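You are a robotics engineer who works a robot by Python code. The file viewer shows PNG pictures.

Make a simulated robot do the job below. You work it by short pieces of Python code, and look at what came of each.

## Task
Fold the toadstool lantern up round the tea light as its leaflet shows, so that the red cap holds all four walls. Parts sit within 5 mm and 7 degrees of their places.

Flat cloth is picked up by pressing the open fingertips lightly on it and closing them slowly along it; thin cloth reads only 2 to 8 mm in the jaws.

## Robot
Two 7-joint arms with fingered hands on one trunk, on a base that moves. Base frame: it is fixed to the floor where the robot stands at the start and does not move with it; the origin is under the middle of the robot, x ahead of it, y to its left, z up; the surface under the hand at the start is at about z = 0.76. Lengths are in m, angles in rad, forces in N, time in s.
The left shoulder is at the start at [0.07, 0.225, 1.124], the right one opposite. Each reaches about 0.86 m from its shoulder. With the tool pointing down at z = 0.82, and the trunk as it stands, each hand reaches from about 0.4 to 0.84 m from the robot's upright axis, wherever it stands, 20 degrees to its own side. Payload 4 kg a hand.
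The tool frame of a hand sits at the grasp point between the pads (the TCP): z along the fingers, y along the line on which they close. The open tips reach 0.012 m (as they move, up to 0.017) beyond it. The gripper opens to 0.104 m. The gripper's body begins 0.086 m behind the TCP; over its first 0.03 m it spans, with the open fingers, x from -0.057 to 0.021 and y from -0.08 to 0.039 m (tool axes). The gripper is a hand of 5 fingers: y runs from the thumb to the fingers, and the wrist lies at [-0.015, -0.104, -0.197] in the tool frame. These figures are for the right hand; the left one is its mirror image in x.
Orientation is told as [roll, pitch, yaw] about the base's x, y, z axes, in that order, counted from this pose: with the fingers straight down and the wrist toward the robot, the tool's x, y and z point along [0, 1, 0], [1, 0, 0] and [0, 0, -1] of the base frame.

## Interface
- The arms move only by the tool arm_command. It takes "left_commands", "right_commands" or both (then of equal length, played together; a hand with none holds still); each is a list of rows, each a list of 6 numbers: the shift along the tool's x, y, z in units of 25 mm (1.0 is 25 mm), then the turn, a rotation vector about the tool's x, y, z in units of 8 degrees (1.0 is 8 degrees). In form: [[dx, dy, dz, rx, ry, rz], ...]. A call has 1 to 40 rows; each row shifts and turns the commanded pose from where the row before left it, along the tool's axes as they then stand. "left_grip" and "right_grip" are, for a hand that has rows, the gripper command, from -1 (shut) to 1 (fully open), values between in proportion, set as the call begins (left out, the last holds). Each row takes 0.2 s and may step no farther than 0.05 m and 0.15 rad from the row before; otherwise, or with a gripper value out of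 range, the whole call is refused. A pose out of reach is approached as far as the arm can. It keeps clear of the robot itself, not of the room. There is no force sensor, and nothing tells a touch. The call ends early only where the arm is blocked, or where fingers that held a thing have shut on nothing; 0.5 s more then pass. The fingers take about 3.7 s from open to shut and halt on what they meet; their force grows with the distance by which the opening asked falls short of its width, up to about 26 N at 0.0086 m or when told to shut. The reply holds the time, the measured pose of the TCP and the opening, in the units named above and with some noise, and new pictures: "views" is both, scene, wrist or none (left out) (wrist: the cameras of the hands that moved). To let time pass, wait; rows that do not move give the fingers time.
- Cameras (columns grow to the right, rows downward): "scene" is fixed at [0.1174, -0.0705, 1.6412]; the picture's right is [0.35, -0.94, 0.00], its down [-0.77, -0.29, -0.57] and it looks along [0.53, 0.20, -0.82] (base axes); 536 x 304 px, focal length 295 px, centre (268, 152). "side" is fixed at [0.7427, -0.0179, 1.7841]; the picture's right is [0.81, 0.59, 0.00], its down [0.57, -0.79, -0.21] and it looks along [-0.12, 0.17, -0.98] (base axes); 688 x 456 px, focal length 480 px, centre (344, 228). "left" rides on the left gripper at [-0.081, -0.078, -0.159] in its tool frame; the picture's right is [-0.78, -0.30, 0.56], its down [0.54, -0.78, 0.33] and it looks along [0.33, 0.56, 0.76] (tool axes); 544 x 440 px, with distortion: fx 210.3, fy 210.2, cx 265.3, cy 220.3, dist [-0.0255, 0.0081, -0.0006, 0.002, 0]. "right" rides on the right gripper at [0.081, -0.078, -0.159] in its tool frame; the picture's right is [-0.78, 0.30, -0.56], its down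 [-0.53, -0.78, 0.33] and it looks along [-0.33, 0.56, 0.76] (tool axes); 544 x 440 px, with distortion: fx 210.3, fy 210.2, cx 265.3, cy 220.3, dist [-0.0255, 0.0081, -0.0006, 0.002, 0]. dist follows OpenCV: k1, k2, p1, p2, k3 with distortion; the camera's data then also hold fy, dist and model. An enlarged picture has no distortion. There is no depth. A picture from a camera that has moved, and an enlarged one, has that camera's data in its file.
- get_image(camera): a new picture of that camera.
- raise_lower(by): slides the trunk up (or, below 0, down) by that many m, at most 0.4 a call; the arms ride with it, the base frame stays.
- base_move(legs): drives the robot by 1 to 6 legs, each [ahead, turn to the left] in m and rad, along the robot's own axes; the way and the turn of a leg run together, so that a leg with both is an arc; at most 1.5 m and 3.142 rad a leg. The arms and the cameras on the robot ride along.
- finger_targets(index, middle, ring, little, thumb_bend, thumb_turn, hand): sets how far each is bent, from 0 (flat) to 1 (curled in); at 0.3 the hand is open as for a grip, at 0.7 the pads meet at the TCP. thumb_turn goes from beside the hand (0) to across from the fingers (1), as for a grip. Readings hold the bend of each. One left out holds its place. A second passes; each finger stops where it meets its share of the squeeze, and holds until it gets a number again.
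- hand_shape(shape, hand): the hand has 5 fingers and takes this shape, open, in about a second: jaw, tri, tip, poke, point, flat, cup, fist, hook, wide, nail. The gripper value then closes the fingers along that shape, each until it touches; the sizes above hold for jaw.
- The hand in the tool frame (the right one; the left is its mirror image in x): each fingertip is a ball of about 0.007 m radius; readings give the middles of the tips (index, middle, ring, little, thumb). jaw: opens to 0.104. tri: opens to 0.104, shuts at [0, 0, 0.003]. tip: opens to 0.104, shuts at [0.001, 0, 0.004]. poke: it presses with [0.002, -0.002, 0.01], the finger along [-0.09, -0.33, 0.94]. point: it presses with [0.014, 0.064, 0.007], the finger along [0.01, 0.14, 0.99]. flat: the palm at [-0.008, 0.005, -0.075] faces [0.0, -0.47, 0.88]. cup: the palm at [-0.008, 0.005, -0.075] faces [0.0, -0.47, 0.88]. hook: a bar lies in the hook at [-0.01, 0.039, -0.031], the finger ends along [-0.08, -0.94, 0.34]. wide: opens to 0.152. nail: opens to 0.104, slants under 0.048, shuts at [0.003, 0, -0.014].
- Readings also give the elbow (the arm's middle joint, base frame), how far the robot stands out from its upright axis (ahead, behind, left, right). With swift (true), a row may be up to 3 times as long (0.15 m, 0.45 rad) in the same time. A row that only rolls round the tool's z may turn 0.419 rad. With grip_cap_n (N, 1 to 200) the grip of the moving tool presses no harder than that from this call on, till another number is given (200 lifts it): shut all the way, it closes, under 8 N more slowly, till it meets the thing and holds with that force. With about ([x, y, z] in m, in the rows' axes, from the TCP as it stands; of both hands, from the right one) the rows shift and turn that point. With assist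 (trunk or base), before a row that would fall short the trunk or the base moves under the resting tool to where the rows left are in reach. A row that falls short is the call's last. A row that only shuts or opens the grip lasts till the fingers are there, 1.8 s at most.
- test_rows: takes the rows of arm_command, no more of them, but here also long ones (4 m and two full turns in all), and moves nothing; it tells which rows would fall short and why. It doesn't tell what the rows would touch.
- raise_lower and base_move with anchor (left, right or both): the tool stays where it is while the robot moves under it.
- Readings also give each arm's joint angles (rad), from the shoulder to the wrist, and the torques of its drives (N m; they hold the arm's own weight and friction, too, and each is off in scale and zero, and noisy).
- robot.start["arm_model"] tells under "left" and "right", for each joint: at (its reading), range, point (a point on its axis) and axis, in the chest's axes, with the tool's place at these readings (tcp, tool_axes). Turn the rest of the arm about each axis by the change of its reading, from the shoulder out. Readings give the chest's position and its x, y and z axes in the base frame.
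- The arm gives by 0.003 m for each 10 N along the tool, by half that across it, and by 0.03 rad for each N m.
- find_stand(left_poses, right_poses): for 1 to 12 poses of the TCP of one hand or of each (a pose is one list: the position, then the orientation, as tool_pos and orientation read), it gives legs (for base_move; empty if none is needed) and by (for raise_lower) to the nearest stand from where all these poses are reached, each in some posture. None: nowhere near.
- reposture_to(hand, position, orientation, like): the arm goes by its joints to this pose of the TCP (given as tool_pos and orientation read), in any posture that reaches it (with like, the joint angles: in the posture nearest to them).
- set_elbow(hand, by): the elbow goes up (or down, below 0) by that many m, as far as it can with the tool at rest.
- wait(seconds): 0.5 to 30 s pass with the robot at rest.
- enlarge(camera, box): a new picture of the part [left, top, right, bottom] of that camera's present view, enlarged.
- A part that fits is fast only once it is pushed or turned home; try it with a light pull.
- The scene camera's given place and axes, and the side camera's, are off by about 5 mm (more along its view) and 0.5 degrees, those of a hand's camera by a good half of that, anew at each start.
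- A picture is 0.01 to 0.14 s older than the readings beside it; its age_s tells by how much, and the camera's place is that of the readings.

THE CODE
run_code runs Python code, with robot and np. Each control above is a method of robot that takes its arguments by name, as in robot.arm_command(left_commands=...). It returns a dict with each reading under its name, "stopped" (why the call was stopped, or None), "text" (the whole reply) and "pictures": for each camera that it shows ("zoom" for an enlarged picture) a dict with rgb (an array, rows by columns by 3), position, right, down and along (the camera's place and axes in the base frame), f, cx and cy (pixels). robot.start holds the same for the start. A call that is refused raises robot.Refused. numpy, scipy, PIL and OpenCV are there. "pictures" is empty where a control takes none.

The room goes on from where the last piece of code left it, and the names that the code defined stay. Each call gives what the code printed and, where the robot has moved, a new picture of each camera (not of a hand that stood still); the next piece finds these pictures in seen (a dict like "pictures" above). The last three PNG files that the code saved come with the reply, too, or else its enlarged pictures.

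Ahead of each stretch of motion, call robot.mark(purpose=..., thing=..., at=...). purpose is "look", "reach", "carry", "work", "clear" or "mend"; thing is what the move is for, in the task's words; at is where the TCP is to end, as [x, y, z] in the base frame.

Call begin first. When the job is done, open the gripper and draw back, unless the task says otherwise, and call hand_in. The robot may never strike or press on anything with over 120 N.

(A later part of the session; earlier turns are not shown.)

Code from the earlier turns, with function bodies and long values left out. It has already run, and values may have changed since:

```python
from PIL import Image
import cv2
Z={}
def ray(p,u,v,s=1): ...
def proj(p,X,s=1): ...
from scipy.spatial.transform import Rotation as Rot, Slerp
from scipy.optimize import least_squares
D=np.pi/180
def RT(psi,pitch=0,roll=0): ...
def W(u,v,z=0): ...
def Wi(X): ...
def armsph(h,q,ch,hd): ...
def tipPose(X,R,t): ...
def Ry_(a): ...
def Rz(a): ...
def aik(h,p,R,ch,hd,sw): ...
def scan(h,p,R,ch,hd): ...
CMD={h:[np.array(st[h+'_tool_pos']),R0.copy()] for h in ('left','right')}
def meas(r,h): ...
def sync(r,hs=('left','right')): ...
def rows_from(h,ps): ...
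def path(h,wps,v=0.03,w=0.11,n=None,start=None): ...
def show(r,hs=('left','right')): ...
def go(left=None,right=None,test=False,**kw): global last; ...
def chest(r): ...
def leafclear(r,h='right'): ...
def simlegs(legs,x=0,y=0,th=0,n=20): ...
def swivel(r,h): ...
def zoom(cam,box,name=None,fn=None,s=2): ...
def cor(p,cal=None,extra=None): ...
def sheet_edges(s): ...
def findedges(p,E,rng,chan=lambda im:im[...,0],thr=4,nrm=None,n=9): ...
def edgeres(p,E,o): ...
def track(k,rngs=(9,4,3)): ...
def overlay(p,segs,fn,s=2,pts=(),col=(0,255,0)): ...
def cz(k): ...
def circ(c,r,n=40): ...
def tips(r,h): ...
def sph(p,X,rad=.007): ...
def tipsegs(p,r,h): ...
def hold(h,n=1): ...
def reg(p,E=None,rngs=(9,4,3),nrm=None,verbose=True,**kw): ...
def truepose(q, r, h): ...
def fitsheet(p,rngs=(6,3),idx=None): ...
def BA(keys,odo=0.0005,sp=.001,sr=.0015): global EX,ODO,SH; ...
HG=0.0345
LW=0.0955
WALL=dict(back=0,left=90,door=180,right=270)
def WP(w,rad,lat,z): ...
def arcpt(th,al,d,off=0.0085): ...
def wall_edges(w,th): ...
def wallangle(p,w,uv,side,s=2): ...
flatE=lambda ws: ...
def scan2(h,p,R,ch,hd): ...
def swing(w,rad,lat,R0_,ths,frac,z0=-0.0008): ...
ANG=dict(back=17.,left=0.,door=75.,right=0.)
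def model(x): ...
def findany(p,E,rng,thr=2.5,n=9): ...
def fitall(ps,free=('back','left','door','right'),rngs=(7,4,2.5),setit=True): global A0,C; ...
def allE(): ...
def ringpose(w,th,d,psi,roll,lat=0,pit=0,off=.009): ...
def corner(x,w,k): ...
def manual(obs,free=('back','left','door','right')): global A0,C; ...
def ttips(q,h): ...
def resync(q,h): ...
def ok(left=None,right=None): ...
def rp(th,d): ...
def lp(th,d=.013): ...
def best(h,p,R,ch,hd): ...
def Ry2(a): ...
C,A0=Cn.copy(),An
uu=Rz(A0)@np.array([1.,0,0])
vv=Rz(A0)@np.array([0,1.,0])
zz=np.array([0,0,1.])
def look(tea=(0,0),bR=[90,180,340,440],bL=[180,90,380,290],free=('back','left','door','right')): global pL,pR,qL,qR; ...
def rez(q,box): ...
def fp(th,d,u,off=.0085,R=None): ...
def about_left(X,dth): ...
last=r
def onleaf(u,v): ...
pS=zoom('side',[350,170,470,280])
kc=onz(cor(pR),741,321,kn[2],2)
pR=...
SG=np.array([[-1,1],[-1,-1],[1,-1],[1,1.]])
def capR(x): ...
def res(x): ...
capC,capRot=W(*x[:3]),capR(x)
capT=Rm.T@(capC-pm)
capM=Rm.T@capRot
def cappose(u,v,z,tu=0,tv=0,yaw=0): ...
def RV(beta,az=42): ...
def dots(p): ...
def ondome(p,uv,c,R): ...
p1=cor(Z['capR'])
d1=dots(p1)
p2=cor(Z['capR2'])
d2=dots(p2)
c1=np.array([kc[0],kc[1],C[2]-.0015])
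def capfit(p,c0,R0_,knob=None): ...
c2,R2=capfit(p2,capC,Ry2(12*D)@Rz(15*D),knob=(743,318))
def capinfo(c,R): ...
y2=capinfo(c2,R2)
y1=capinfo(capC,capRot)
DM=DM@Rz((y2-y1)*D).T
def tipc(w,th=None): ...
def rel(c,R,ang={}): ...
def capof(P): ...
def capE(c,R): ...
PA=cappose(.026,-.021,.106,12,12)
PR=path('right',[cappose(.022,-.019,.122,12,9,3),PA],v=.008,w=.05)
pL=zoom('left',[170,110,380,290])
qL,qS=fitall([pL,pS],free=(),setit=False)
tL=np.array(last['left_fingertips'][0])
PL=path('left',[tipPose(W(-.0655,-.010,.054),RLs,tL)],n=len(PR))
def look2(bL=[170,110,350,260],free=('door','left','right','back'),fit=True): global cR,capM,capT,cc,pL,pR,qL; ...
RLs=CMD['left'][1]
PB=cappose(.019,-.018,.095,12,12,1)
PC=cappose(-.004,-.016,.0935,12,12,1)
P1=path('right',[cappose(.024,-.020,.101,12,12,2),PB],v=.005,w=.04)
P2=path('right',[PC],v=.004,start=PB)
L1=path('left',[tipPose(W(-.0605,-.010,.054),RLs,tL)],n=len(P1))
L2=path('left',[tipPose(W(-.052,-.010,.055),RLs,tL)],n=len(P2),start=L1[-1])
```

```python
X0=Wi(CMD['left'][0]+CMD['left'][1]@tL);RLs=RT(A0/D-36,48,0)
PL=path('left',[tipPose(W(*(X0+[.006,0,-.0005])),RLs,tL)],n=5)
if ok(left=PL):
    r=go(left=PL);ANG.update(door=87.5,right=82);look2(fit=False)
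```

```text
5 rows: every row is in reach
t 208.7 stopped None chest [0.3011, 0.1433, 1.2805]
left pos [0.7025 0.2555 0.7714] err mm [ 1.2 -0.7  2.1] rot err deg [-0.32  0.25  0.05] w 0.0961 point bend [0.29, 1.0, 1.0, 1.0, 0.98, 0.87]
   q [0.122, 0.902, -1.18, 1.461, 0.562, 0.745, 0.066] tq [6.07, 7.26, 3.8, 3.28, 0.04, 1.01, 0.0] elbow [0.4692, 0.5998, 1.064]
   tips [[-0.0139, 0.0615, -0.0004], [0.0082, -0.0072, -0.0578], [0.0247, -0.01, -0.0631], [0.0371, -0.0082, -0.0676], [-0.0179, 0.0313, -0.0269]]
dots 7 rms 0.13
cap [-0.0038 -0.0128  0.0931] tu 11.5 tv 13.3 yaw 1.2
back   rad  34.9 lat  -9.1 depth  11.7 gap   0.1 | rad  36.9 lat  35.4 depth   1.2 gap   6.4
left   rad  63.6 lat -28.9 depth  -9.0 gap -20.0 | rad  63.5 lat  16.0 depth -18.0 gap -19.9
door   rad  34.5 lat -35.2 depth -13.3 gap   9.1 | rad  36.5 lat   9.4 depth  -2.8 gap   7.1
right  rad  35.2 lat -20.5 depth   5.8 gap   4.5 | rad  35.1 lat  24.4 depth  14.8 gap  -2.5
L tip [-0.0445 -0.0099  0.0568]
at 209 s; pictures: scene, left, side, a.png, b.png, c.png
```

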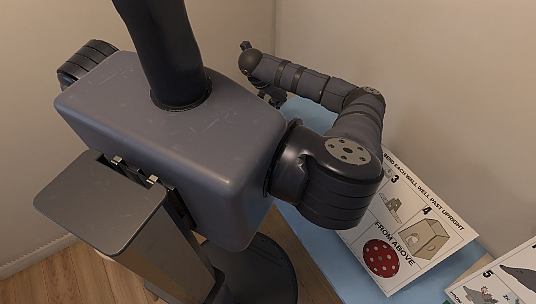

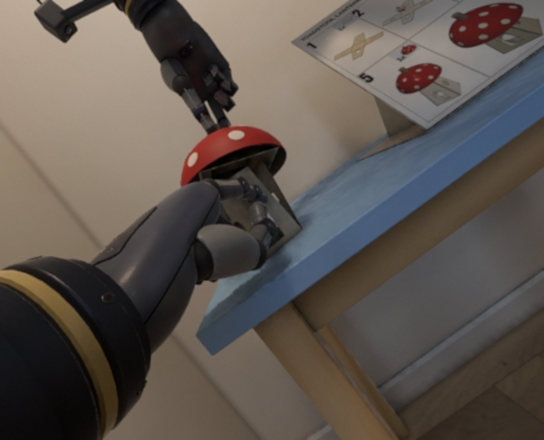

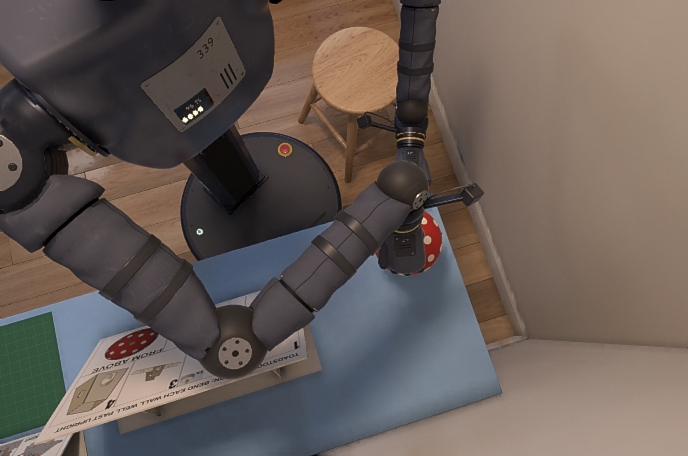

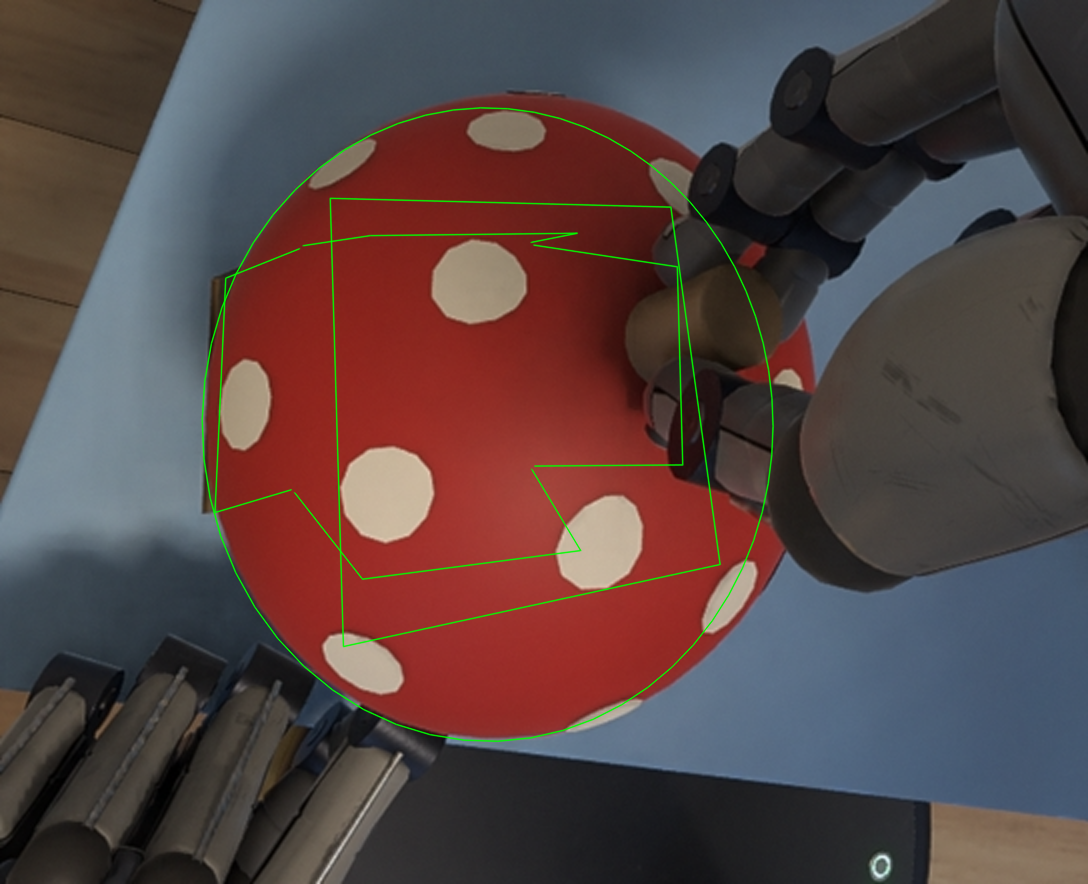

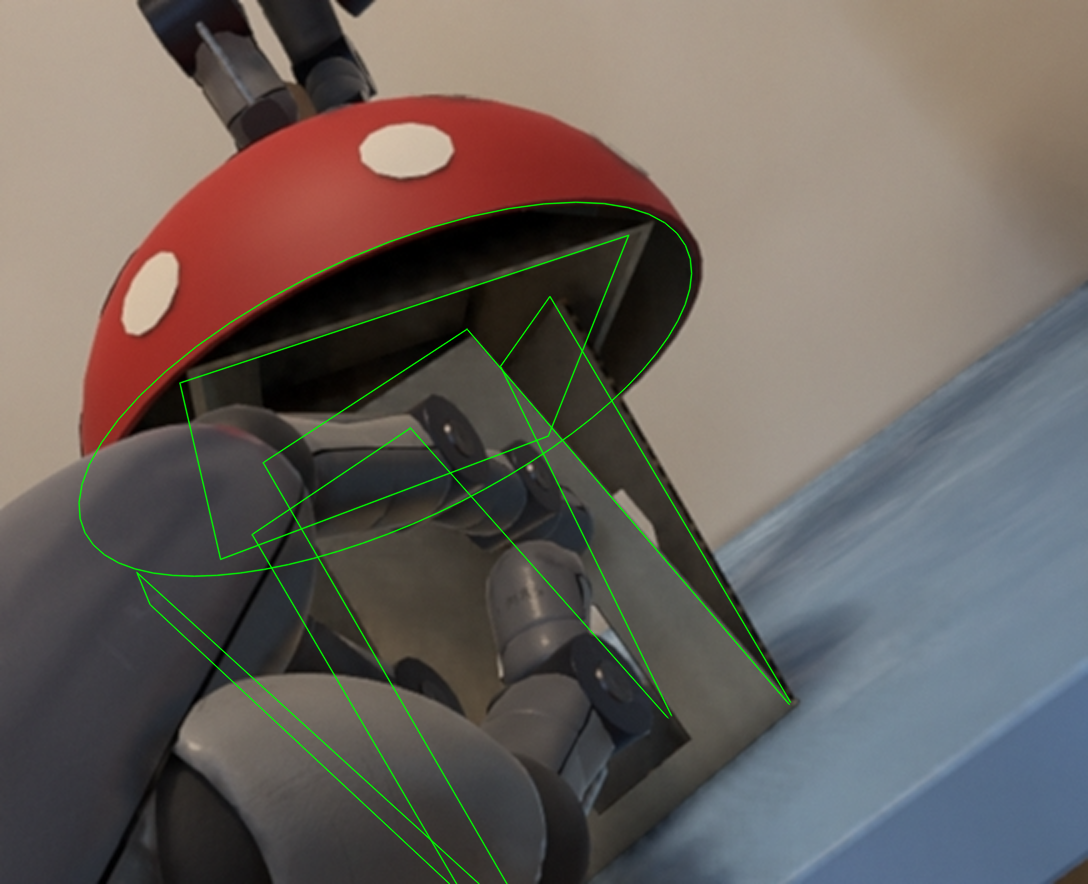

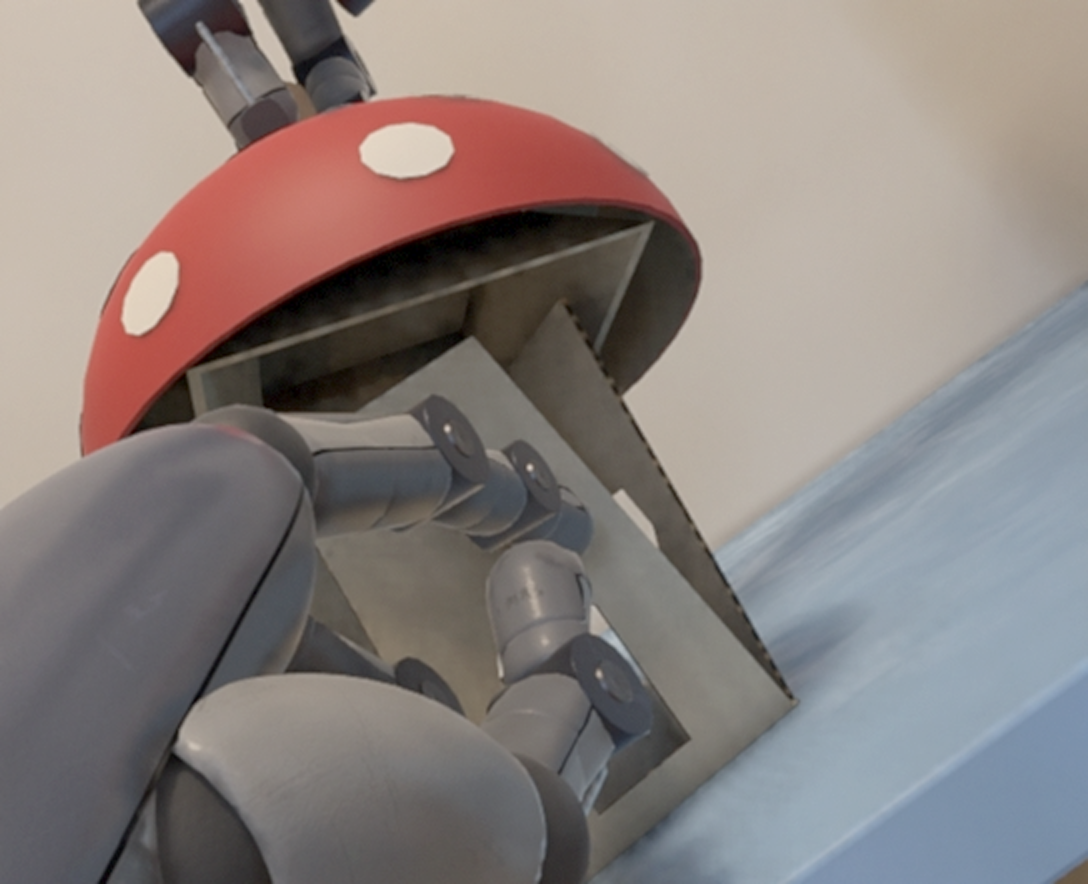

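```python
p0,R0r=CMD['right']
PR=path('right',[(p0+.014*vv+.001*zz+.001*uu,R0r)],v=.003)
if ok(right=PR):
    r=go(right=PR);ANG.update(right=88);look2(fit=False)
```

```text
7 rows: every row is in reach
t 210.4 stopped None chest [0.3012, 0.1433, 1.2805]
right pos [0.764  0.184  0.9245] err mm [-0.1  0.5 -0.4] rot err deg [ 0.32 -0.16  0.41] w 0.0081 tri bend [0.68, 0.7, 1.0, 1.0, 0.64, 1.0]
   q [1.136, -0.031, -1.545, 1.534, 0.782, -1.787, 2.276] tq [13.34, -3.72, 6.37, 4.87, -0.18, -0.5, -0.32] elbow [0.6398, -0.1016, 1.143]
   tips [[0.0085, 0.009, 0.0043], [-0.0097, 0.007, 0.0039], [-0.0247, -0.004, -0.0658], [-0.0365, -0.0049, -0.0701], [-0.0003, -0.0161, 0.0027]]
dots 7 rms 0.13
cap [-0.0021 -0.0029  0.0942] tu 11.2 tv 12.8 yaw 1.3
back   rad  33.0 lat -19.3 depth  12.3 gap   1.6 | rad  35.0 lat  25.4 depth   2.2 gap   7.6
left   rad  53.7 lat -27.0 depth  -7.7 gap -10.1 | rad  53.7 lat  17.9 depth -16.5 gap -10.1
door   rad  36.5 lat -25.4 depth -11.9 gap   7.1 | rad  38.5 lat  19.2 depth  -1.8 gap   5.1
right  rad  35.2 lat -22.3 depth   5.2 gap   5.0 | rad  35.3 lat  22.7 depth  14.0 gap  -2.1
L tip [-0.0443 -0.0098  0.0568]
at 210 s; pictures: scene, right, side, a.png, b.png, c.png
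```

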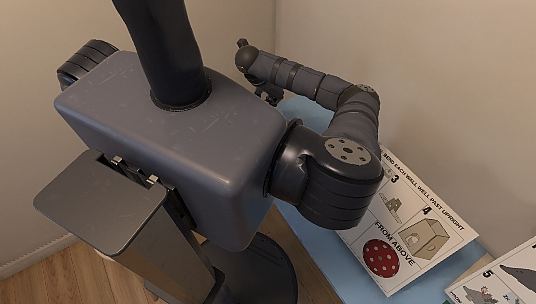

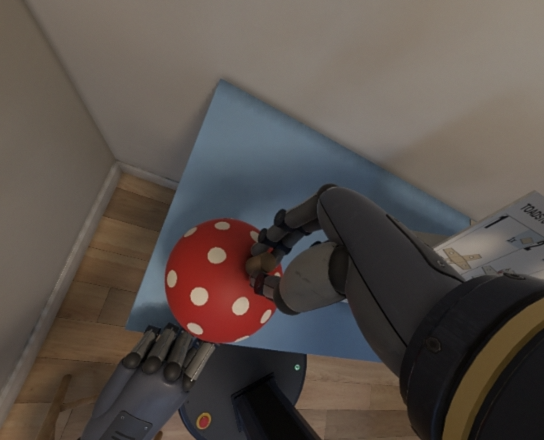

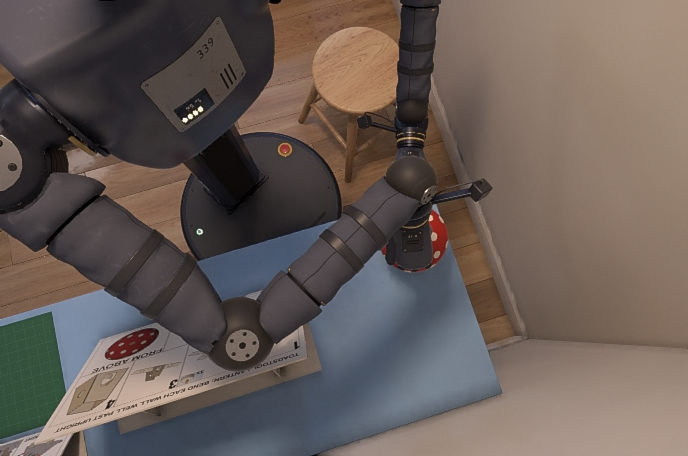

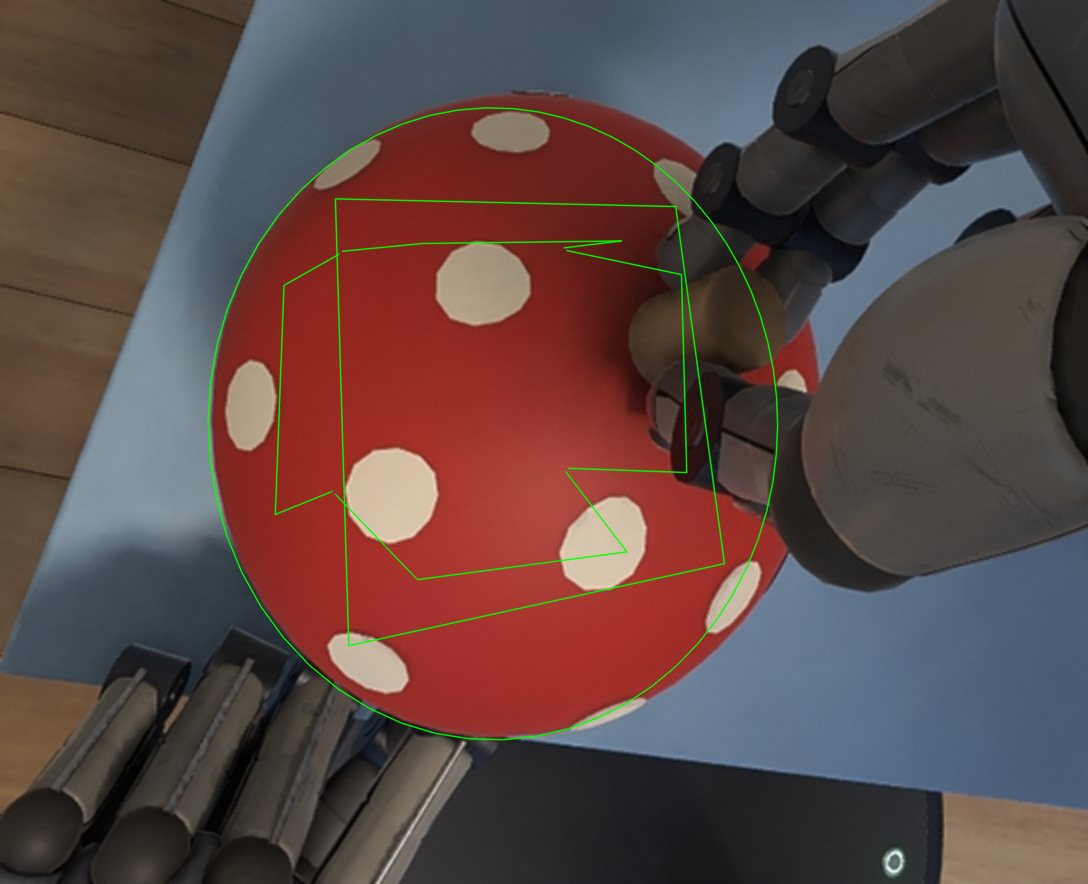

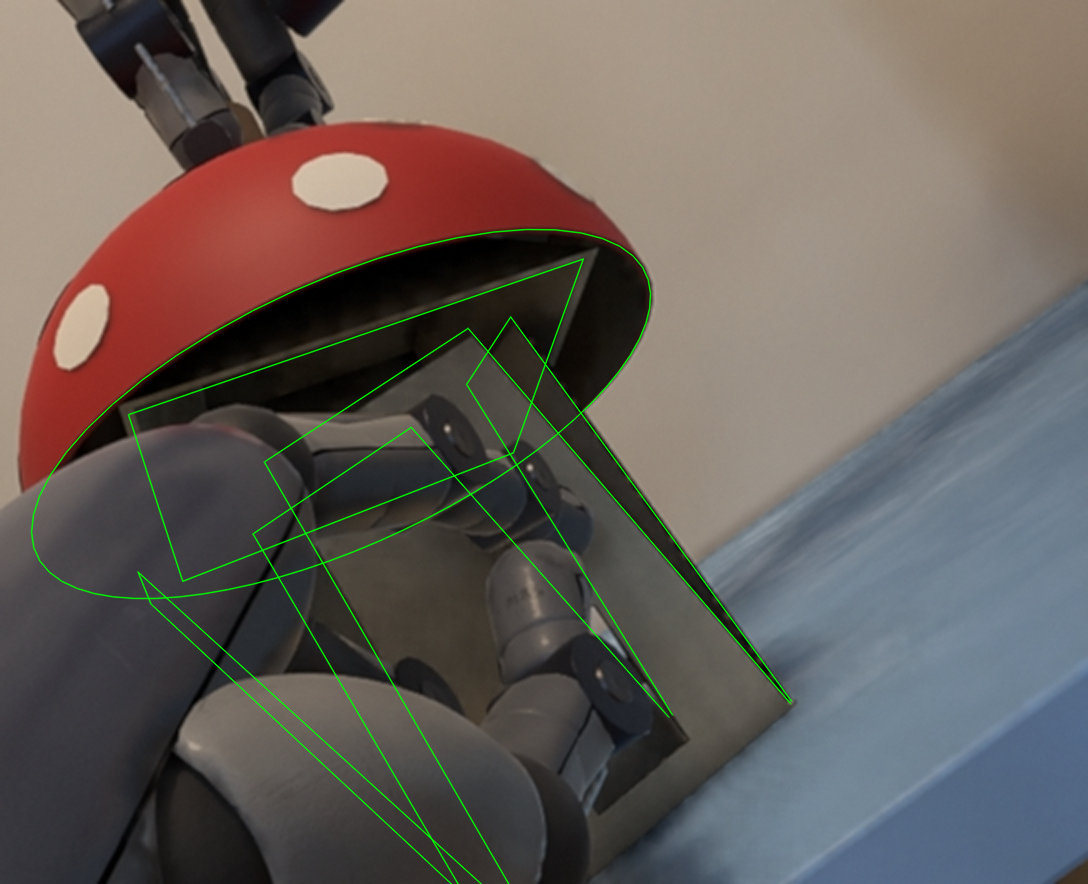

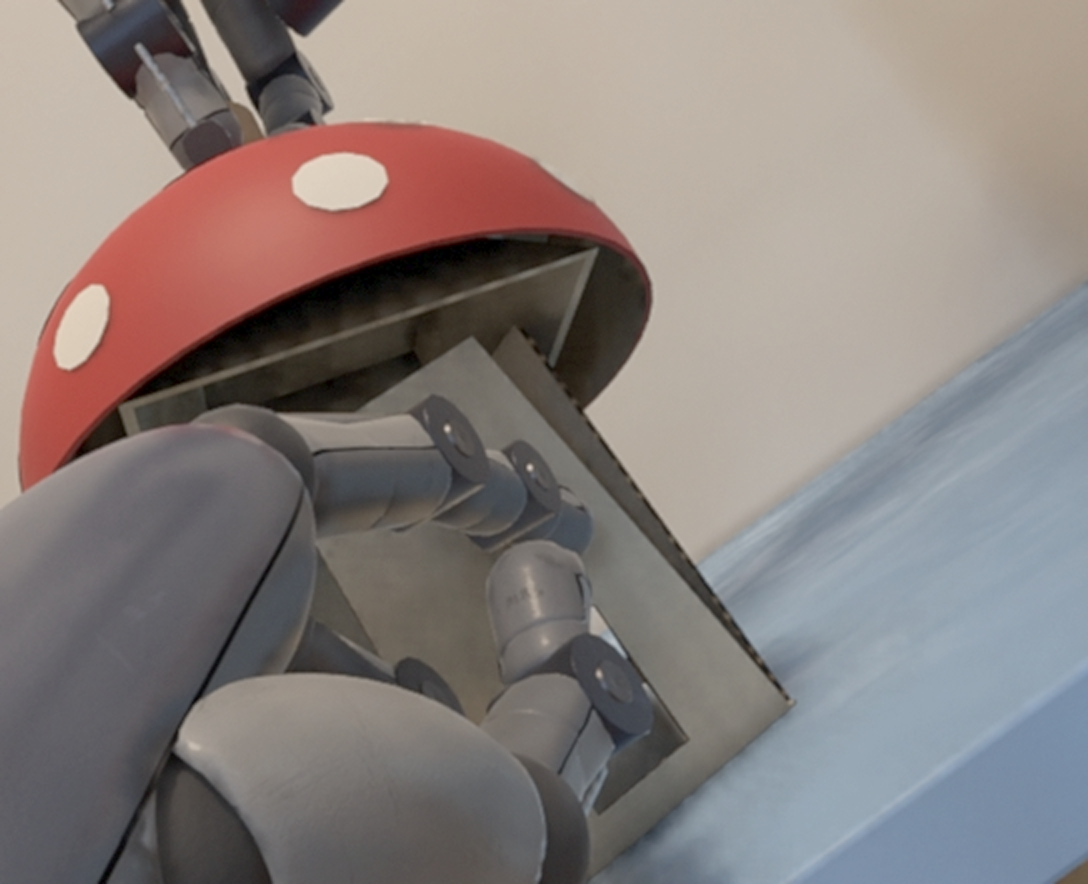

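```python
p0,R0r=CMD['right']
PR=path('right',[(p0+.014*vv+.0012*zz,R0r)],v=.003)
if ok(right=PR):
    r=go(right=PR);ANG.update(right=95.5);look2(bL=[160,110,340,260],fit=False)
```

```text
7 rows: every row is in reach
t 212.0 stopped None chest [0.3012, 0.1433, 1.2805]
right pos [0.7688 0.1958 0.9237] err mm [-0.3 -0.8 -2.4] rot err deg [ 0.32 -0.16  0.41] w 0.0081 tri bend [0.68, 0.7, 1.0, 1.0, 0.64, 1.0]
   q [1.136, -0.073, -1.541, 1.477, 0.778, -1.78, 2.264] tq [12.54, -4.01, 6.05, 4.85, -0.24, -0.35, -0.28] elbow [0.6407, -0.0878, 1.1446]
   tips [[0.0085, 0.009, 0.0043], [-0.0097, 0.007, 0.0039], [-0.0247, -0.004, -0.0658], [-0.0365, -0.0049, -0.0701], [-0.0003, -0.0161, 0.0027]]
dots 7 rms 0.13
cap [-0.0029  0.0127  0.0943] tu 11.0 tv 12.8 yaw 1.4
back   rad  33.0 lat -34.5 depth  15.7 gap  -1.2 | rad  35.1 lat  10.1 depth   5.6 gap   4.7
left   rad  38.4 lat -27.2 depth  -4.3 gap   5.2 | rad  38.6 lat  17.8 depth -13.0 gap   5.0
door   rad  36.3 lat -10.3 depth  -8.4 gap   7.3 | rad  38.4 lat  34.3 depth   1.7 gap   4.5
right  rad  38.3 lat -21.6 depth   5.7 gap   1.5 | rad  38.4 lat  23.3 depth  14.4 gap  -5.5
L tip [-0.0443 -0.0099  0.0568]
at 212 s; pictures: scene, right, side, a.png, b.png, c.png
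```

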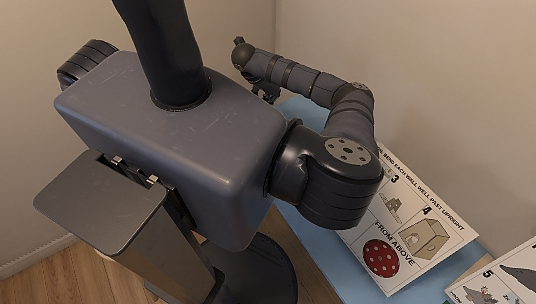

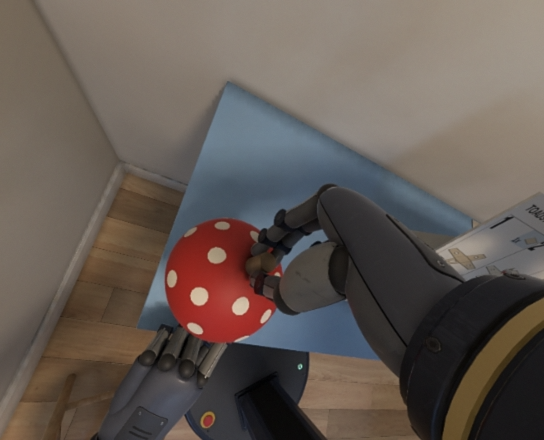

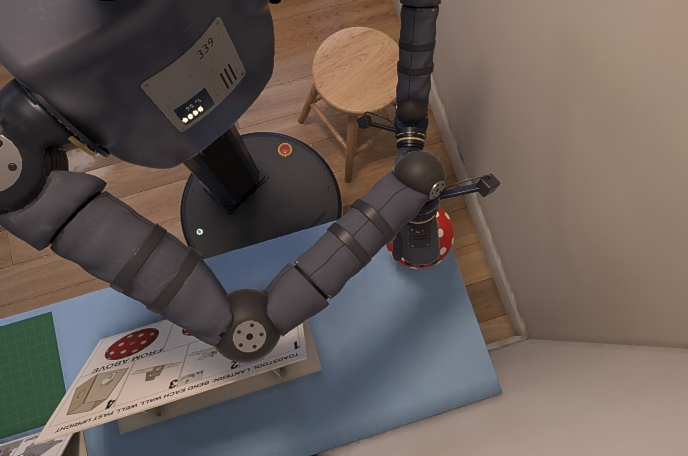

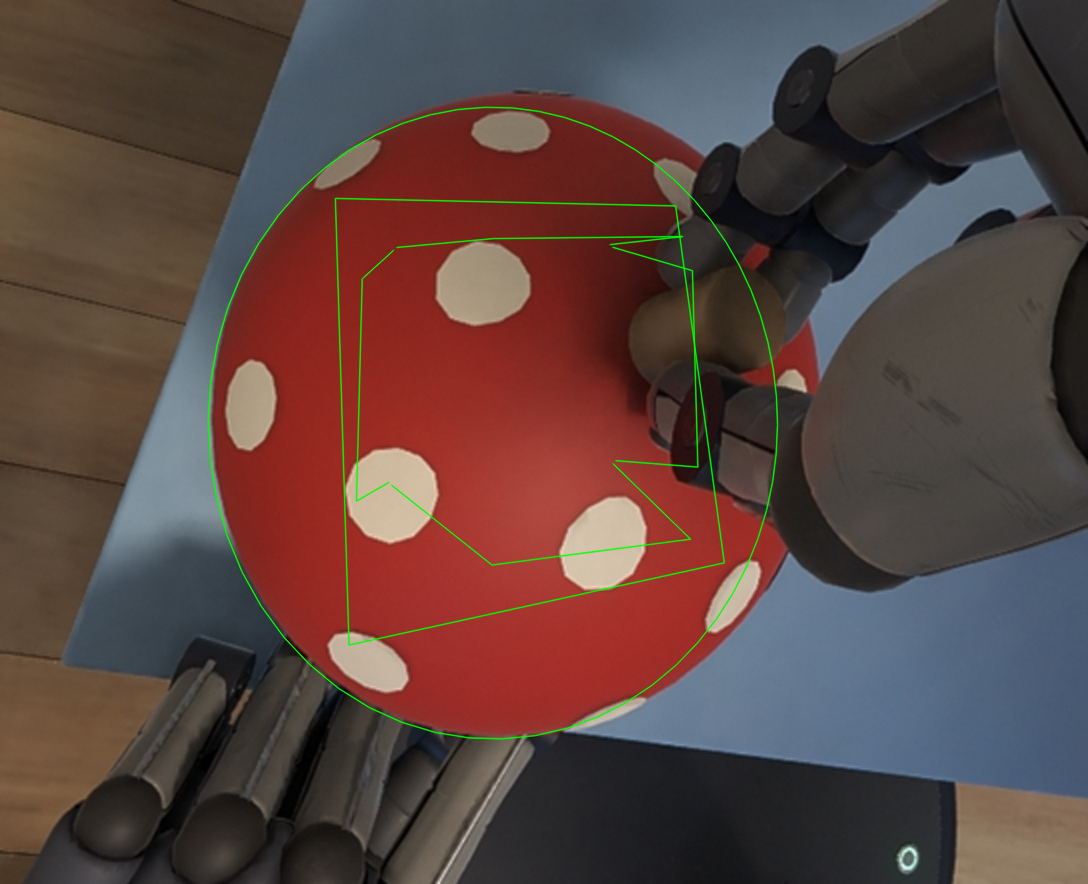

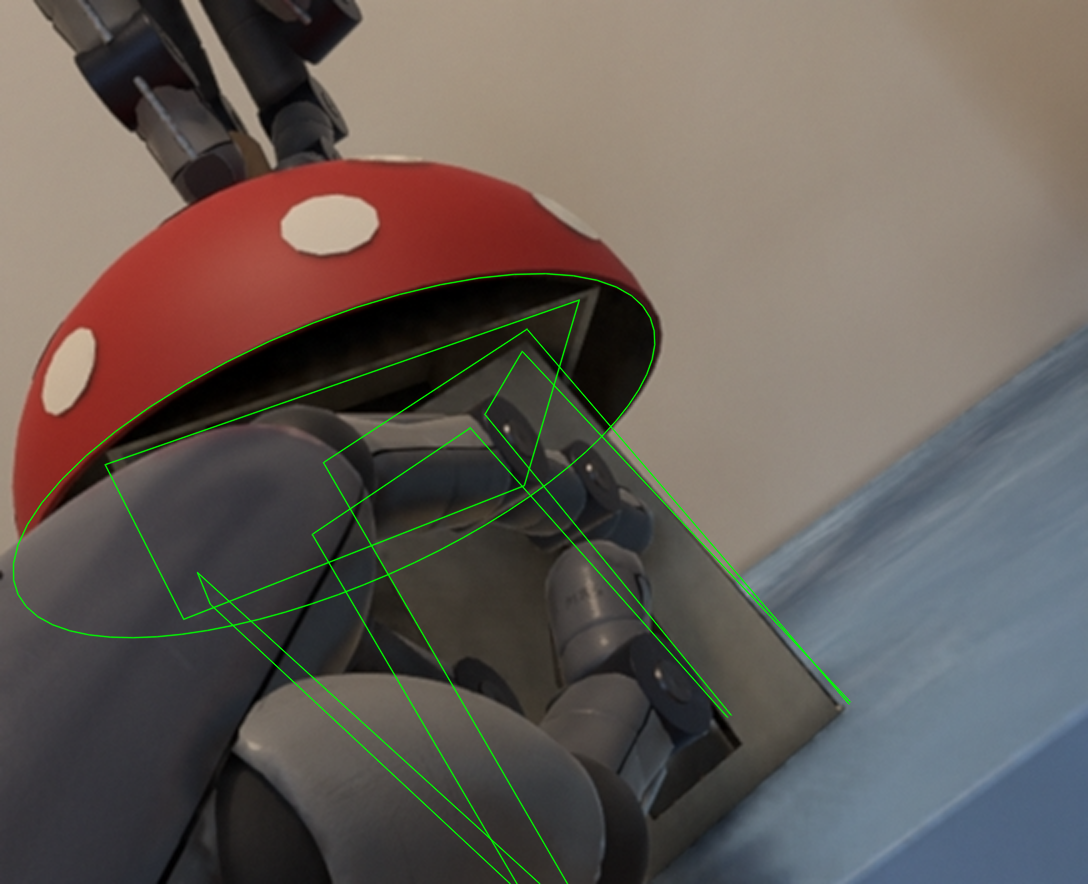

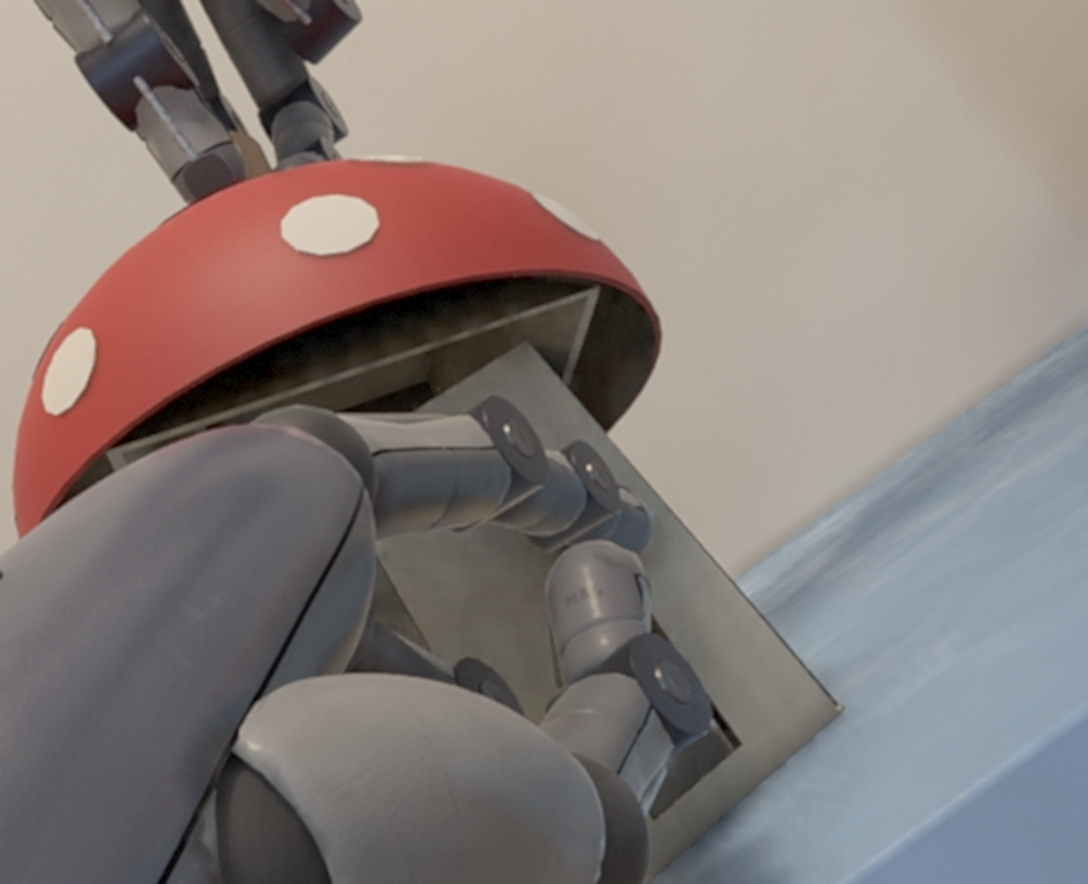

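```python
pPrev=pL
CMD['right']=list(meas(last,'right'))
P_=cappose(-.003,.0185,.0945,1.5,8,2)
rel(*capof(P_),dict(right=97))
PR=path('right',[P_],v=.003,w=.03)
if ok(right=PR):
    r=go(right=PR);ANG.update(right=97);look2(bL=[160,110,340,260],fit=False)
```

```text
back   rad  34.1 lat -42.0 depth   7.7 gap   4.1 | rad  35.8 lat   3.3 depth   1.3 gap   7.5
left   rad  32.5 lat -27.1 depth  -4.7 gap  11.1 | rad  34.0 lat  18.6 depth  -5.9 gap   9.6
door   rad  37.0 lat  -5.7 depth  -0.7 gap   6.6 | rad  38.7 lat  39.6 depth   5.6 gap   1.2
right  rad  41.7 lat -21.5 depth   5.9 gap  -2.1 | rad  43.2 lat  24.3 depth   7.1 gap  -4.5
9 rows: every row is in reach
t 214.1 stopped None chest [0.3015, 0.1441, 1.2788]
right pos [0.7617 0.2125 0.9279] err mm [-0.1  1.6  0.8] rot err deg [-0.42  0.03 -0.3 ] w 0.0081 tri bend [0.68, 0.7, 1.0, 1.0, 0.64, 1.0]
   q [1.164, -0.195, -1.648, 1.435, 0.705, -1.887, 2.354] tq [11.82, -4.6, 5.76, 4.22, -0.36, -0.63, -0.25] elbow [0.6407, -0.045, 1.1496]
   tips [[0.0085, 0.009, 0.0043], [-0.0097, 0.007, 0.0039], [-0.0247, -0.004, -0.0658], [-0.0365, -0.0049, -0.0701], [-0.0003, -0.0161, 0.0027]]
dots 7 rms 0.12
cap [-0.0034  0.0182  0.094 ] tu 1.6 tv 7.9 yaw 1.7
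back   rad  34.7 lat -41.6 depth   8.1 gap   3.1 | rad  36.2 lat   3.8 depth   1.9 gap   6.6
left   rad  33.0 lat -27.4 depth  -4.1 gap  10.6 | rad  34.3 lat  18.3 depth  -5.4 gap   9.3
door   rad  36.6 lat  -5.8 depth  -0.4 gap   7.0 | rad  38.0 lat  39.5 depth   5.9 gap   1.6
right  rad  41.5 lat -20.8 depth   6.2 gap  -2.1 | rad  42.8 lat  24.9 depth   7.5 gap  -4.5
L tip [-0.0443 -0.0098  0.0568]
at 214 s; pictures: scene, right, side, a.png, b.png, c.png
```

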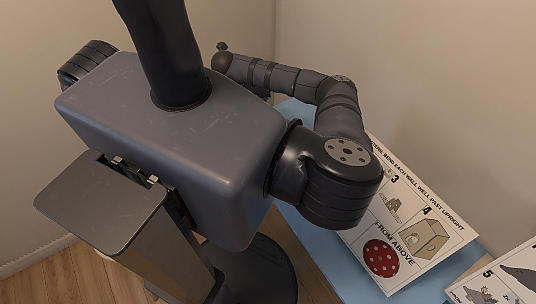

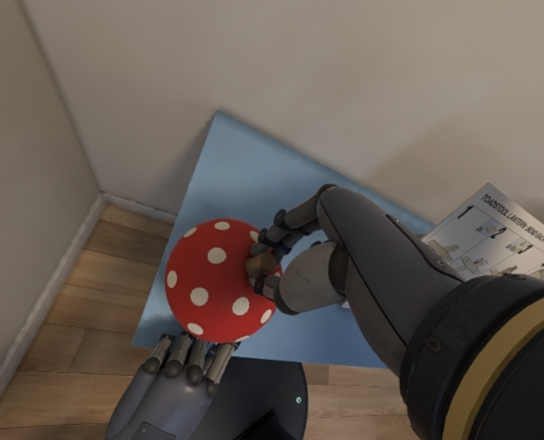

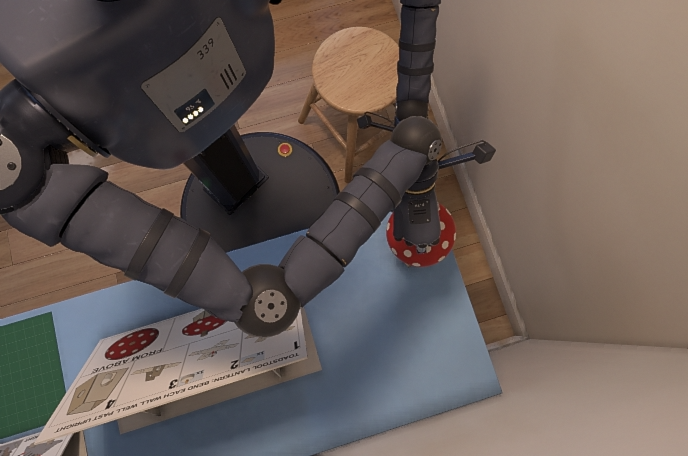

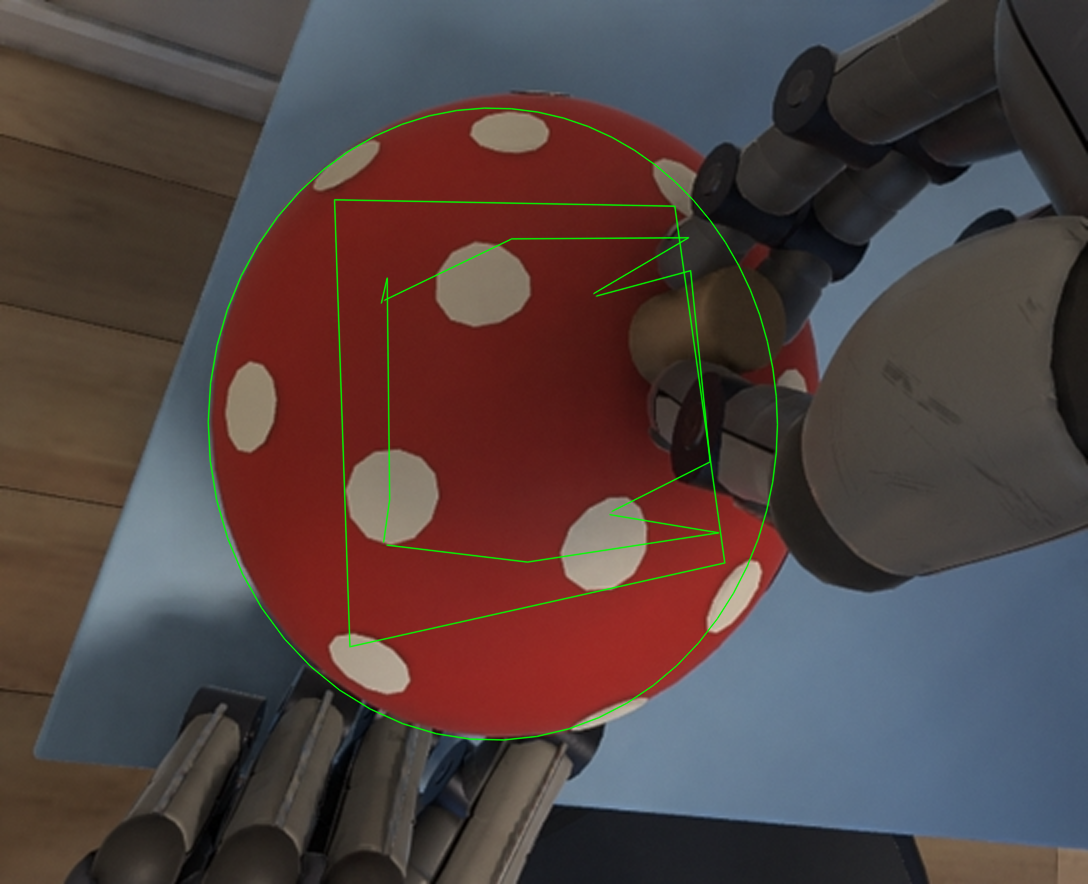

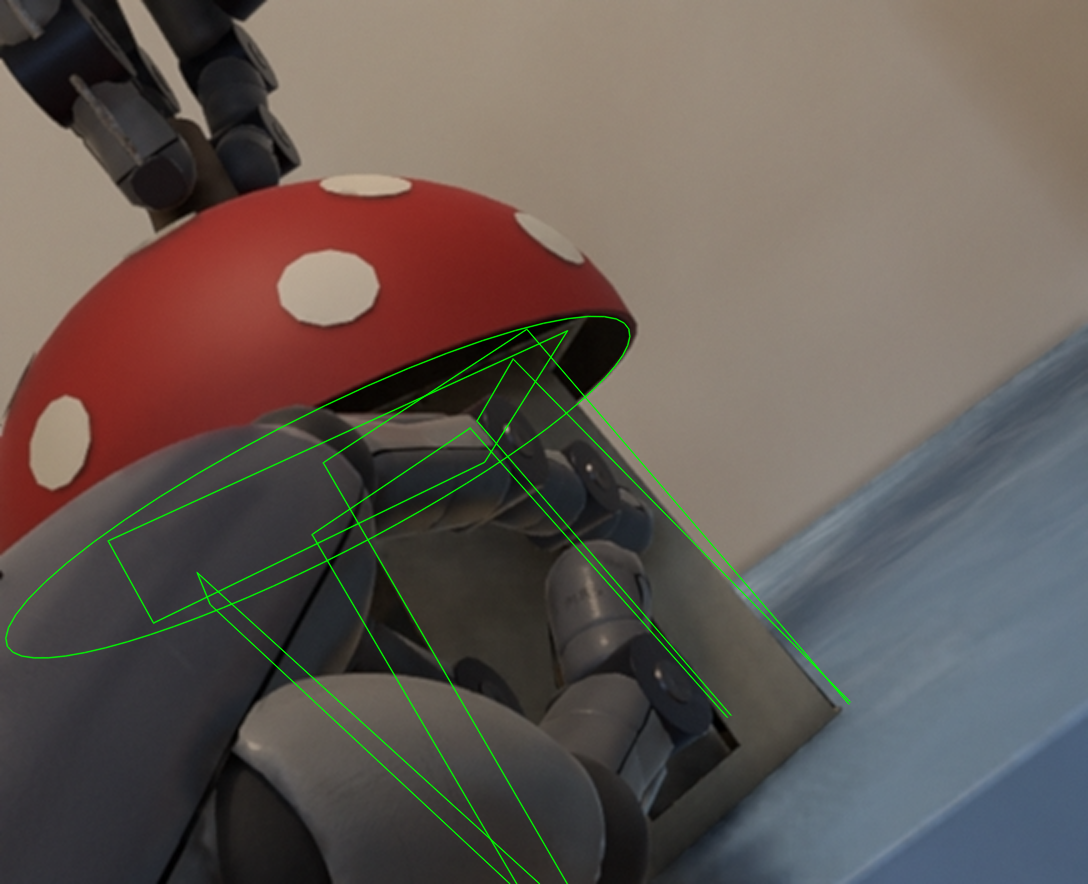

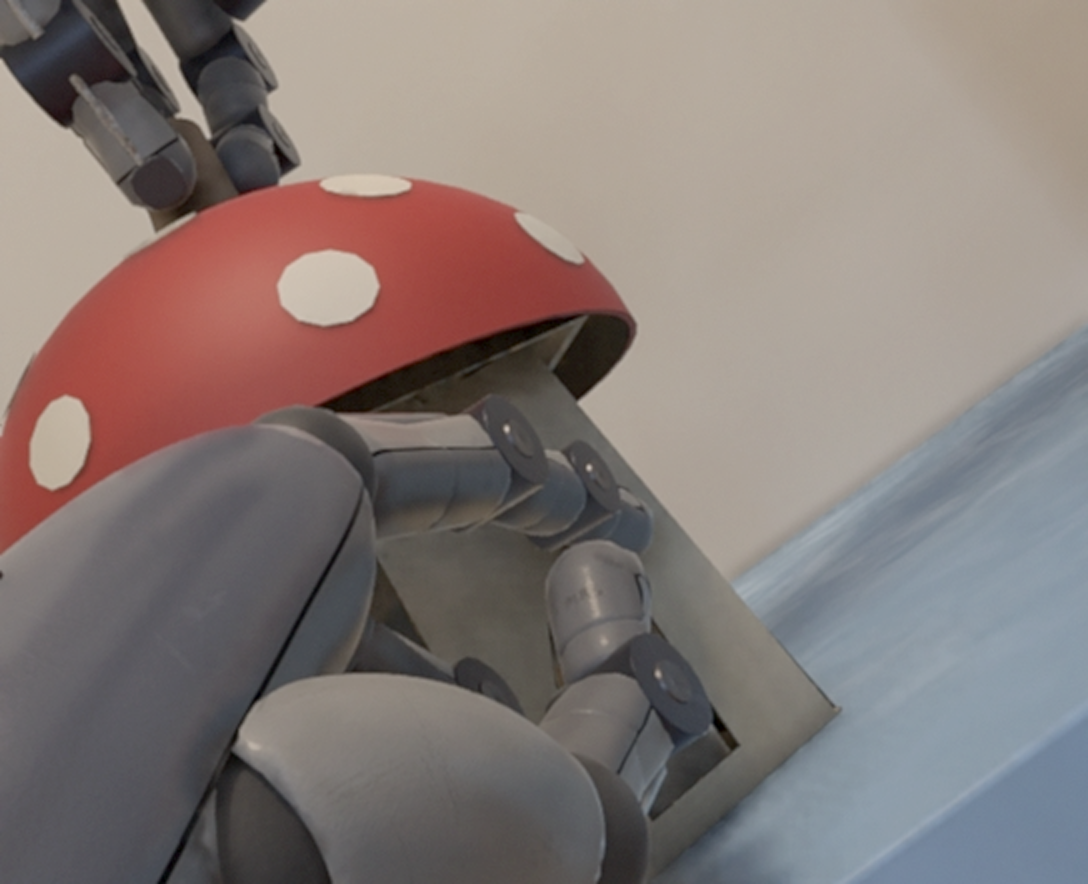

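```python
CMD['right']=list(meas(last,'right'))
W2=cappose(-.003,.0165,.0885,2,0,2)
P1=path('right',[cappose(-.003,.0182,.0907,2,3,2),W2],v=.003,w=.03)
P2=[W2]*2+path('right',[cappose(-.001,.004,.0865,0,0,2)],v=.003,w=.03,start=W2)
RLs=CMD['left'][1];X0=Wi(CMD['left'][0]+RLs@tL)
L2=path('left',[tipPose(W(*(X0+[-.028,.012,-.002])),RLs,tL),tipPose(W(-.088,.05,.05),RT(A0/D-38,48,0),tL),tipPose(W(-.08,.11,.048),RT(A0/D-41,48,0),tL)],v=.014)
PL=hold('left',len(P1))+L2
if ok(left=PL,right=P1+P2):
    r=go(left=PL,right=P1+P2)
    C=W(0,.003,0);A0+=2*D;uu=Rz(A0)@np.array([1.,0,0]);vv=Rz(A0)@np.array([0,1.,0])
    ANG.update(right=89,left=89,door=89,back=89);look2(bL=[220,100,370,230],fit=False)
```

```text
21 rows: every row is in reach
t 218.6 stopped None chest [0.3015, 0.1444, 1.2788]
left pos [0.7164 0.3814 0.7624] err mm [ 0.2  0.2 -0.4] rot err deg [-0.41  0.13  0.27] w 0.0961 point bend [0.29, 1.0, 1.0, 1.0, 0.98, 0.87]
   q [0.206, 0.998, -1.243, 1.14, 0.386, 1.107, 0.37] tq [6.21, 10.15, 3.95, 1.63, 0.39, 1.05, 0.03] elbow [0.482, 0.615, 1.09]
   tips [[-0.0139, 0.0615, -0.0004], [0.0082, -0.0072, -0.0578], [0.0247, -0.01, -0.0631], [0.0371, -0.0082, -0.0676], [-0.0179, 0.0313, -0.0269]]
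right pos [0.76   0.2076 0.9221] err mm [-0.6 -1.   0.6] rot err deg [ 0.   -0.04  0.13] w 0.0081 tri bend [0.68, 0.7, 1.0, 1.0, 0.64, 1.0]
   q [1.168, -0.272, -1.693, 1.323, 0.71, -1.953, 2.29] tq [11.97, -4.54, 5.74, 4.31, -0.31, -0.68, -0.3] elbow [0.6367, -0.0224, 1.1549]
   tips [[0.0085, 0.009, 0.0043], [-0.0097, 0.007, 0.0039], [-0.0247, -0.004, -0.0658], [-0.0365, -0.0049, -0.0701], [-0.0003, -0.0161, 0.0027]]
dots 7 rms 0.14
cap [-0.001   0.      0.0876] tu -0.2 tv 0.4 yaw 0.3
back   rad  38.6 lat -23.1 depth   7.9 gap  -0.6 | rad  38.8 lat  22.7 depth   7.6 gap  -0.6
left   rad  37.6 lat -24.1 depth   7.6 gap   0.7 | rad  37.8 lat  21.7 depth   7.7 gap   0.3
door   rad  36.5 lat -23.1 depth   7.9 gap   1.5 | rad  36.8 lat  22.7 depth   8.2 gap   1.1
right  rad  37.5 lat -22.1 depth   8.2 gap   0.3 | rad  37.7 lat  23.7 depth   8.1 gap   0.2
L tip [-0.0759  0.1104  0.0479]
at 219 s; pictures: scene, right, left, side, a.png, b.png, c.png
```

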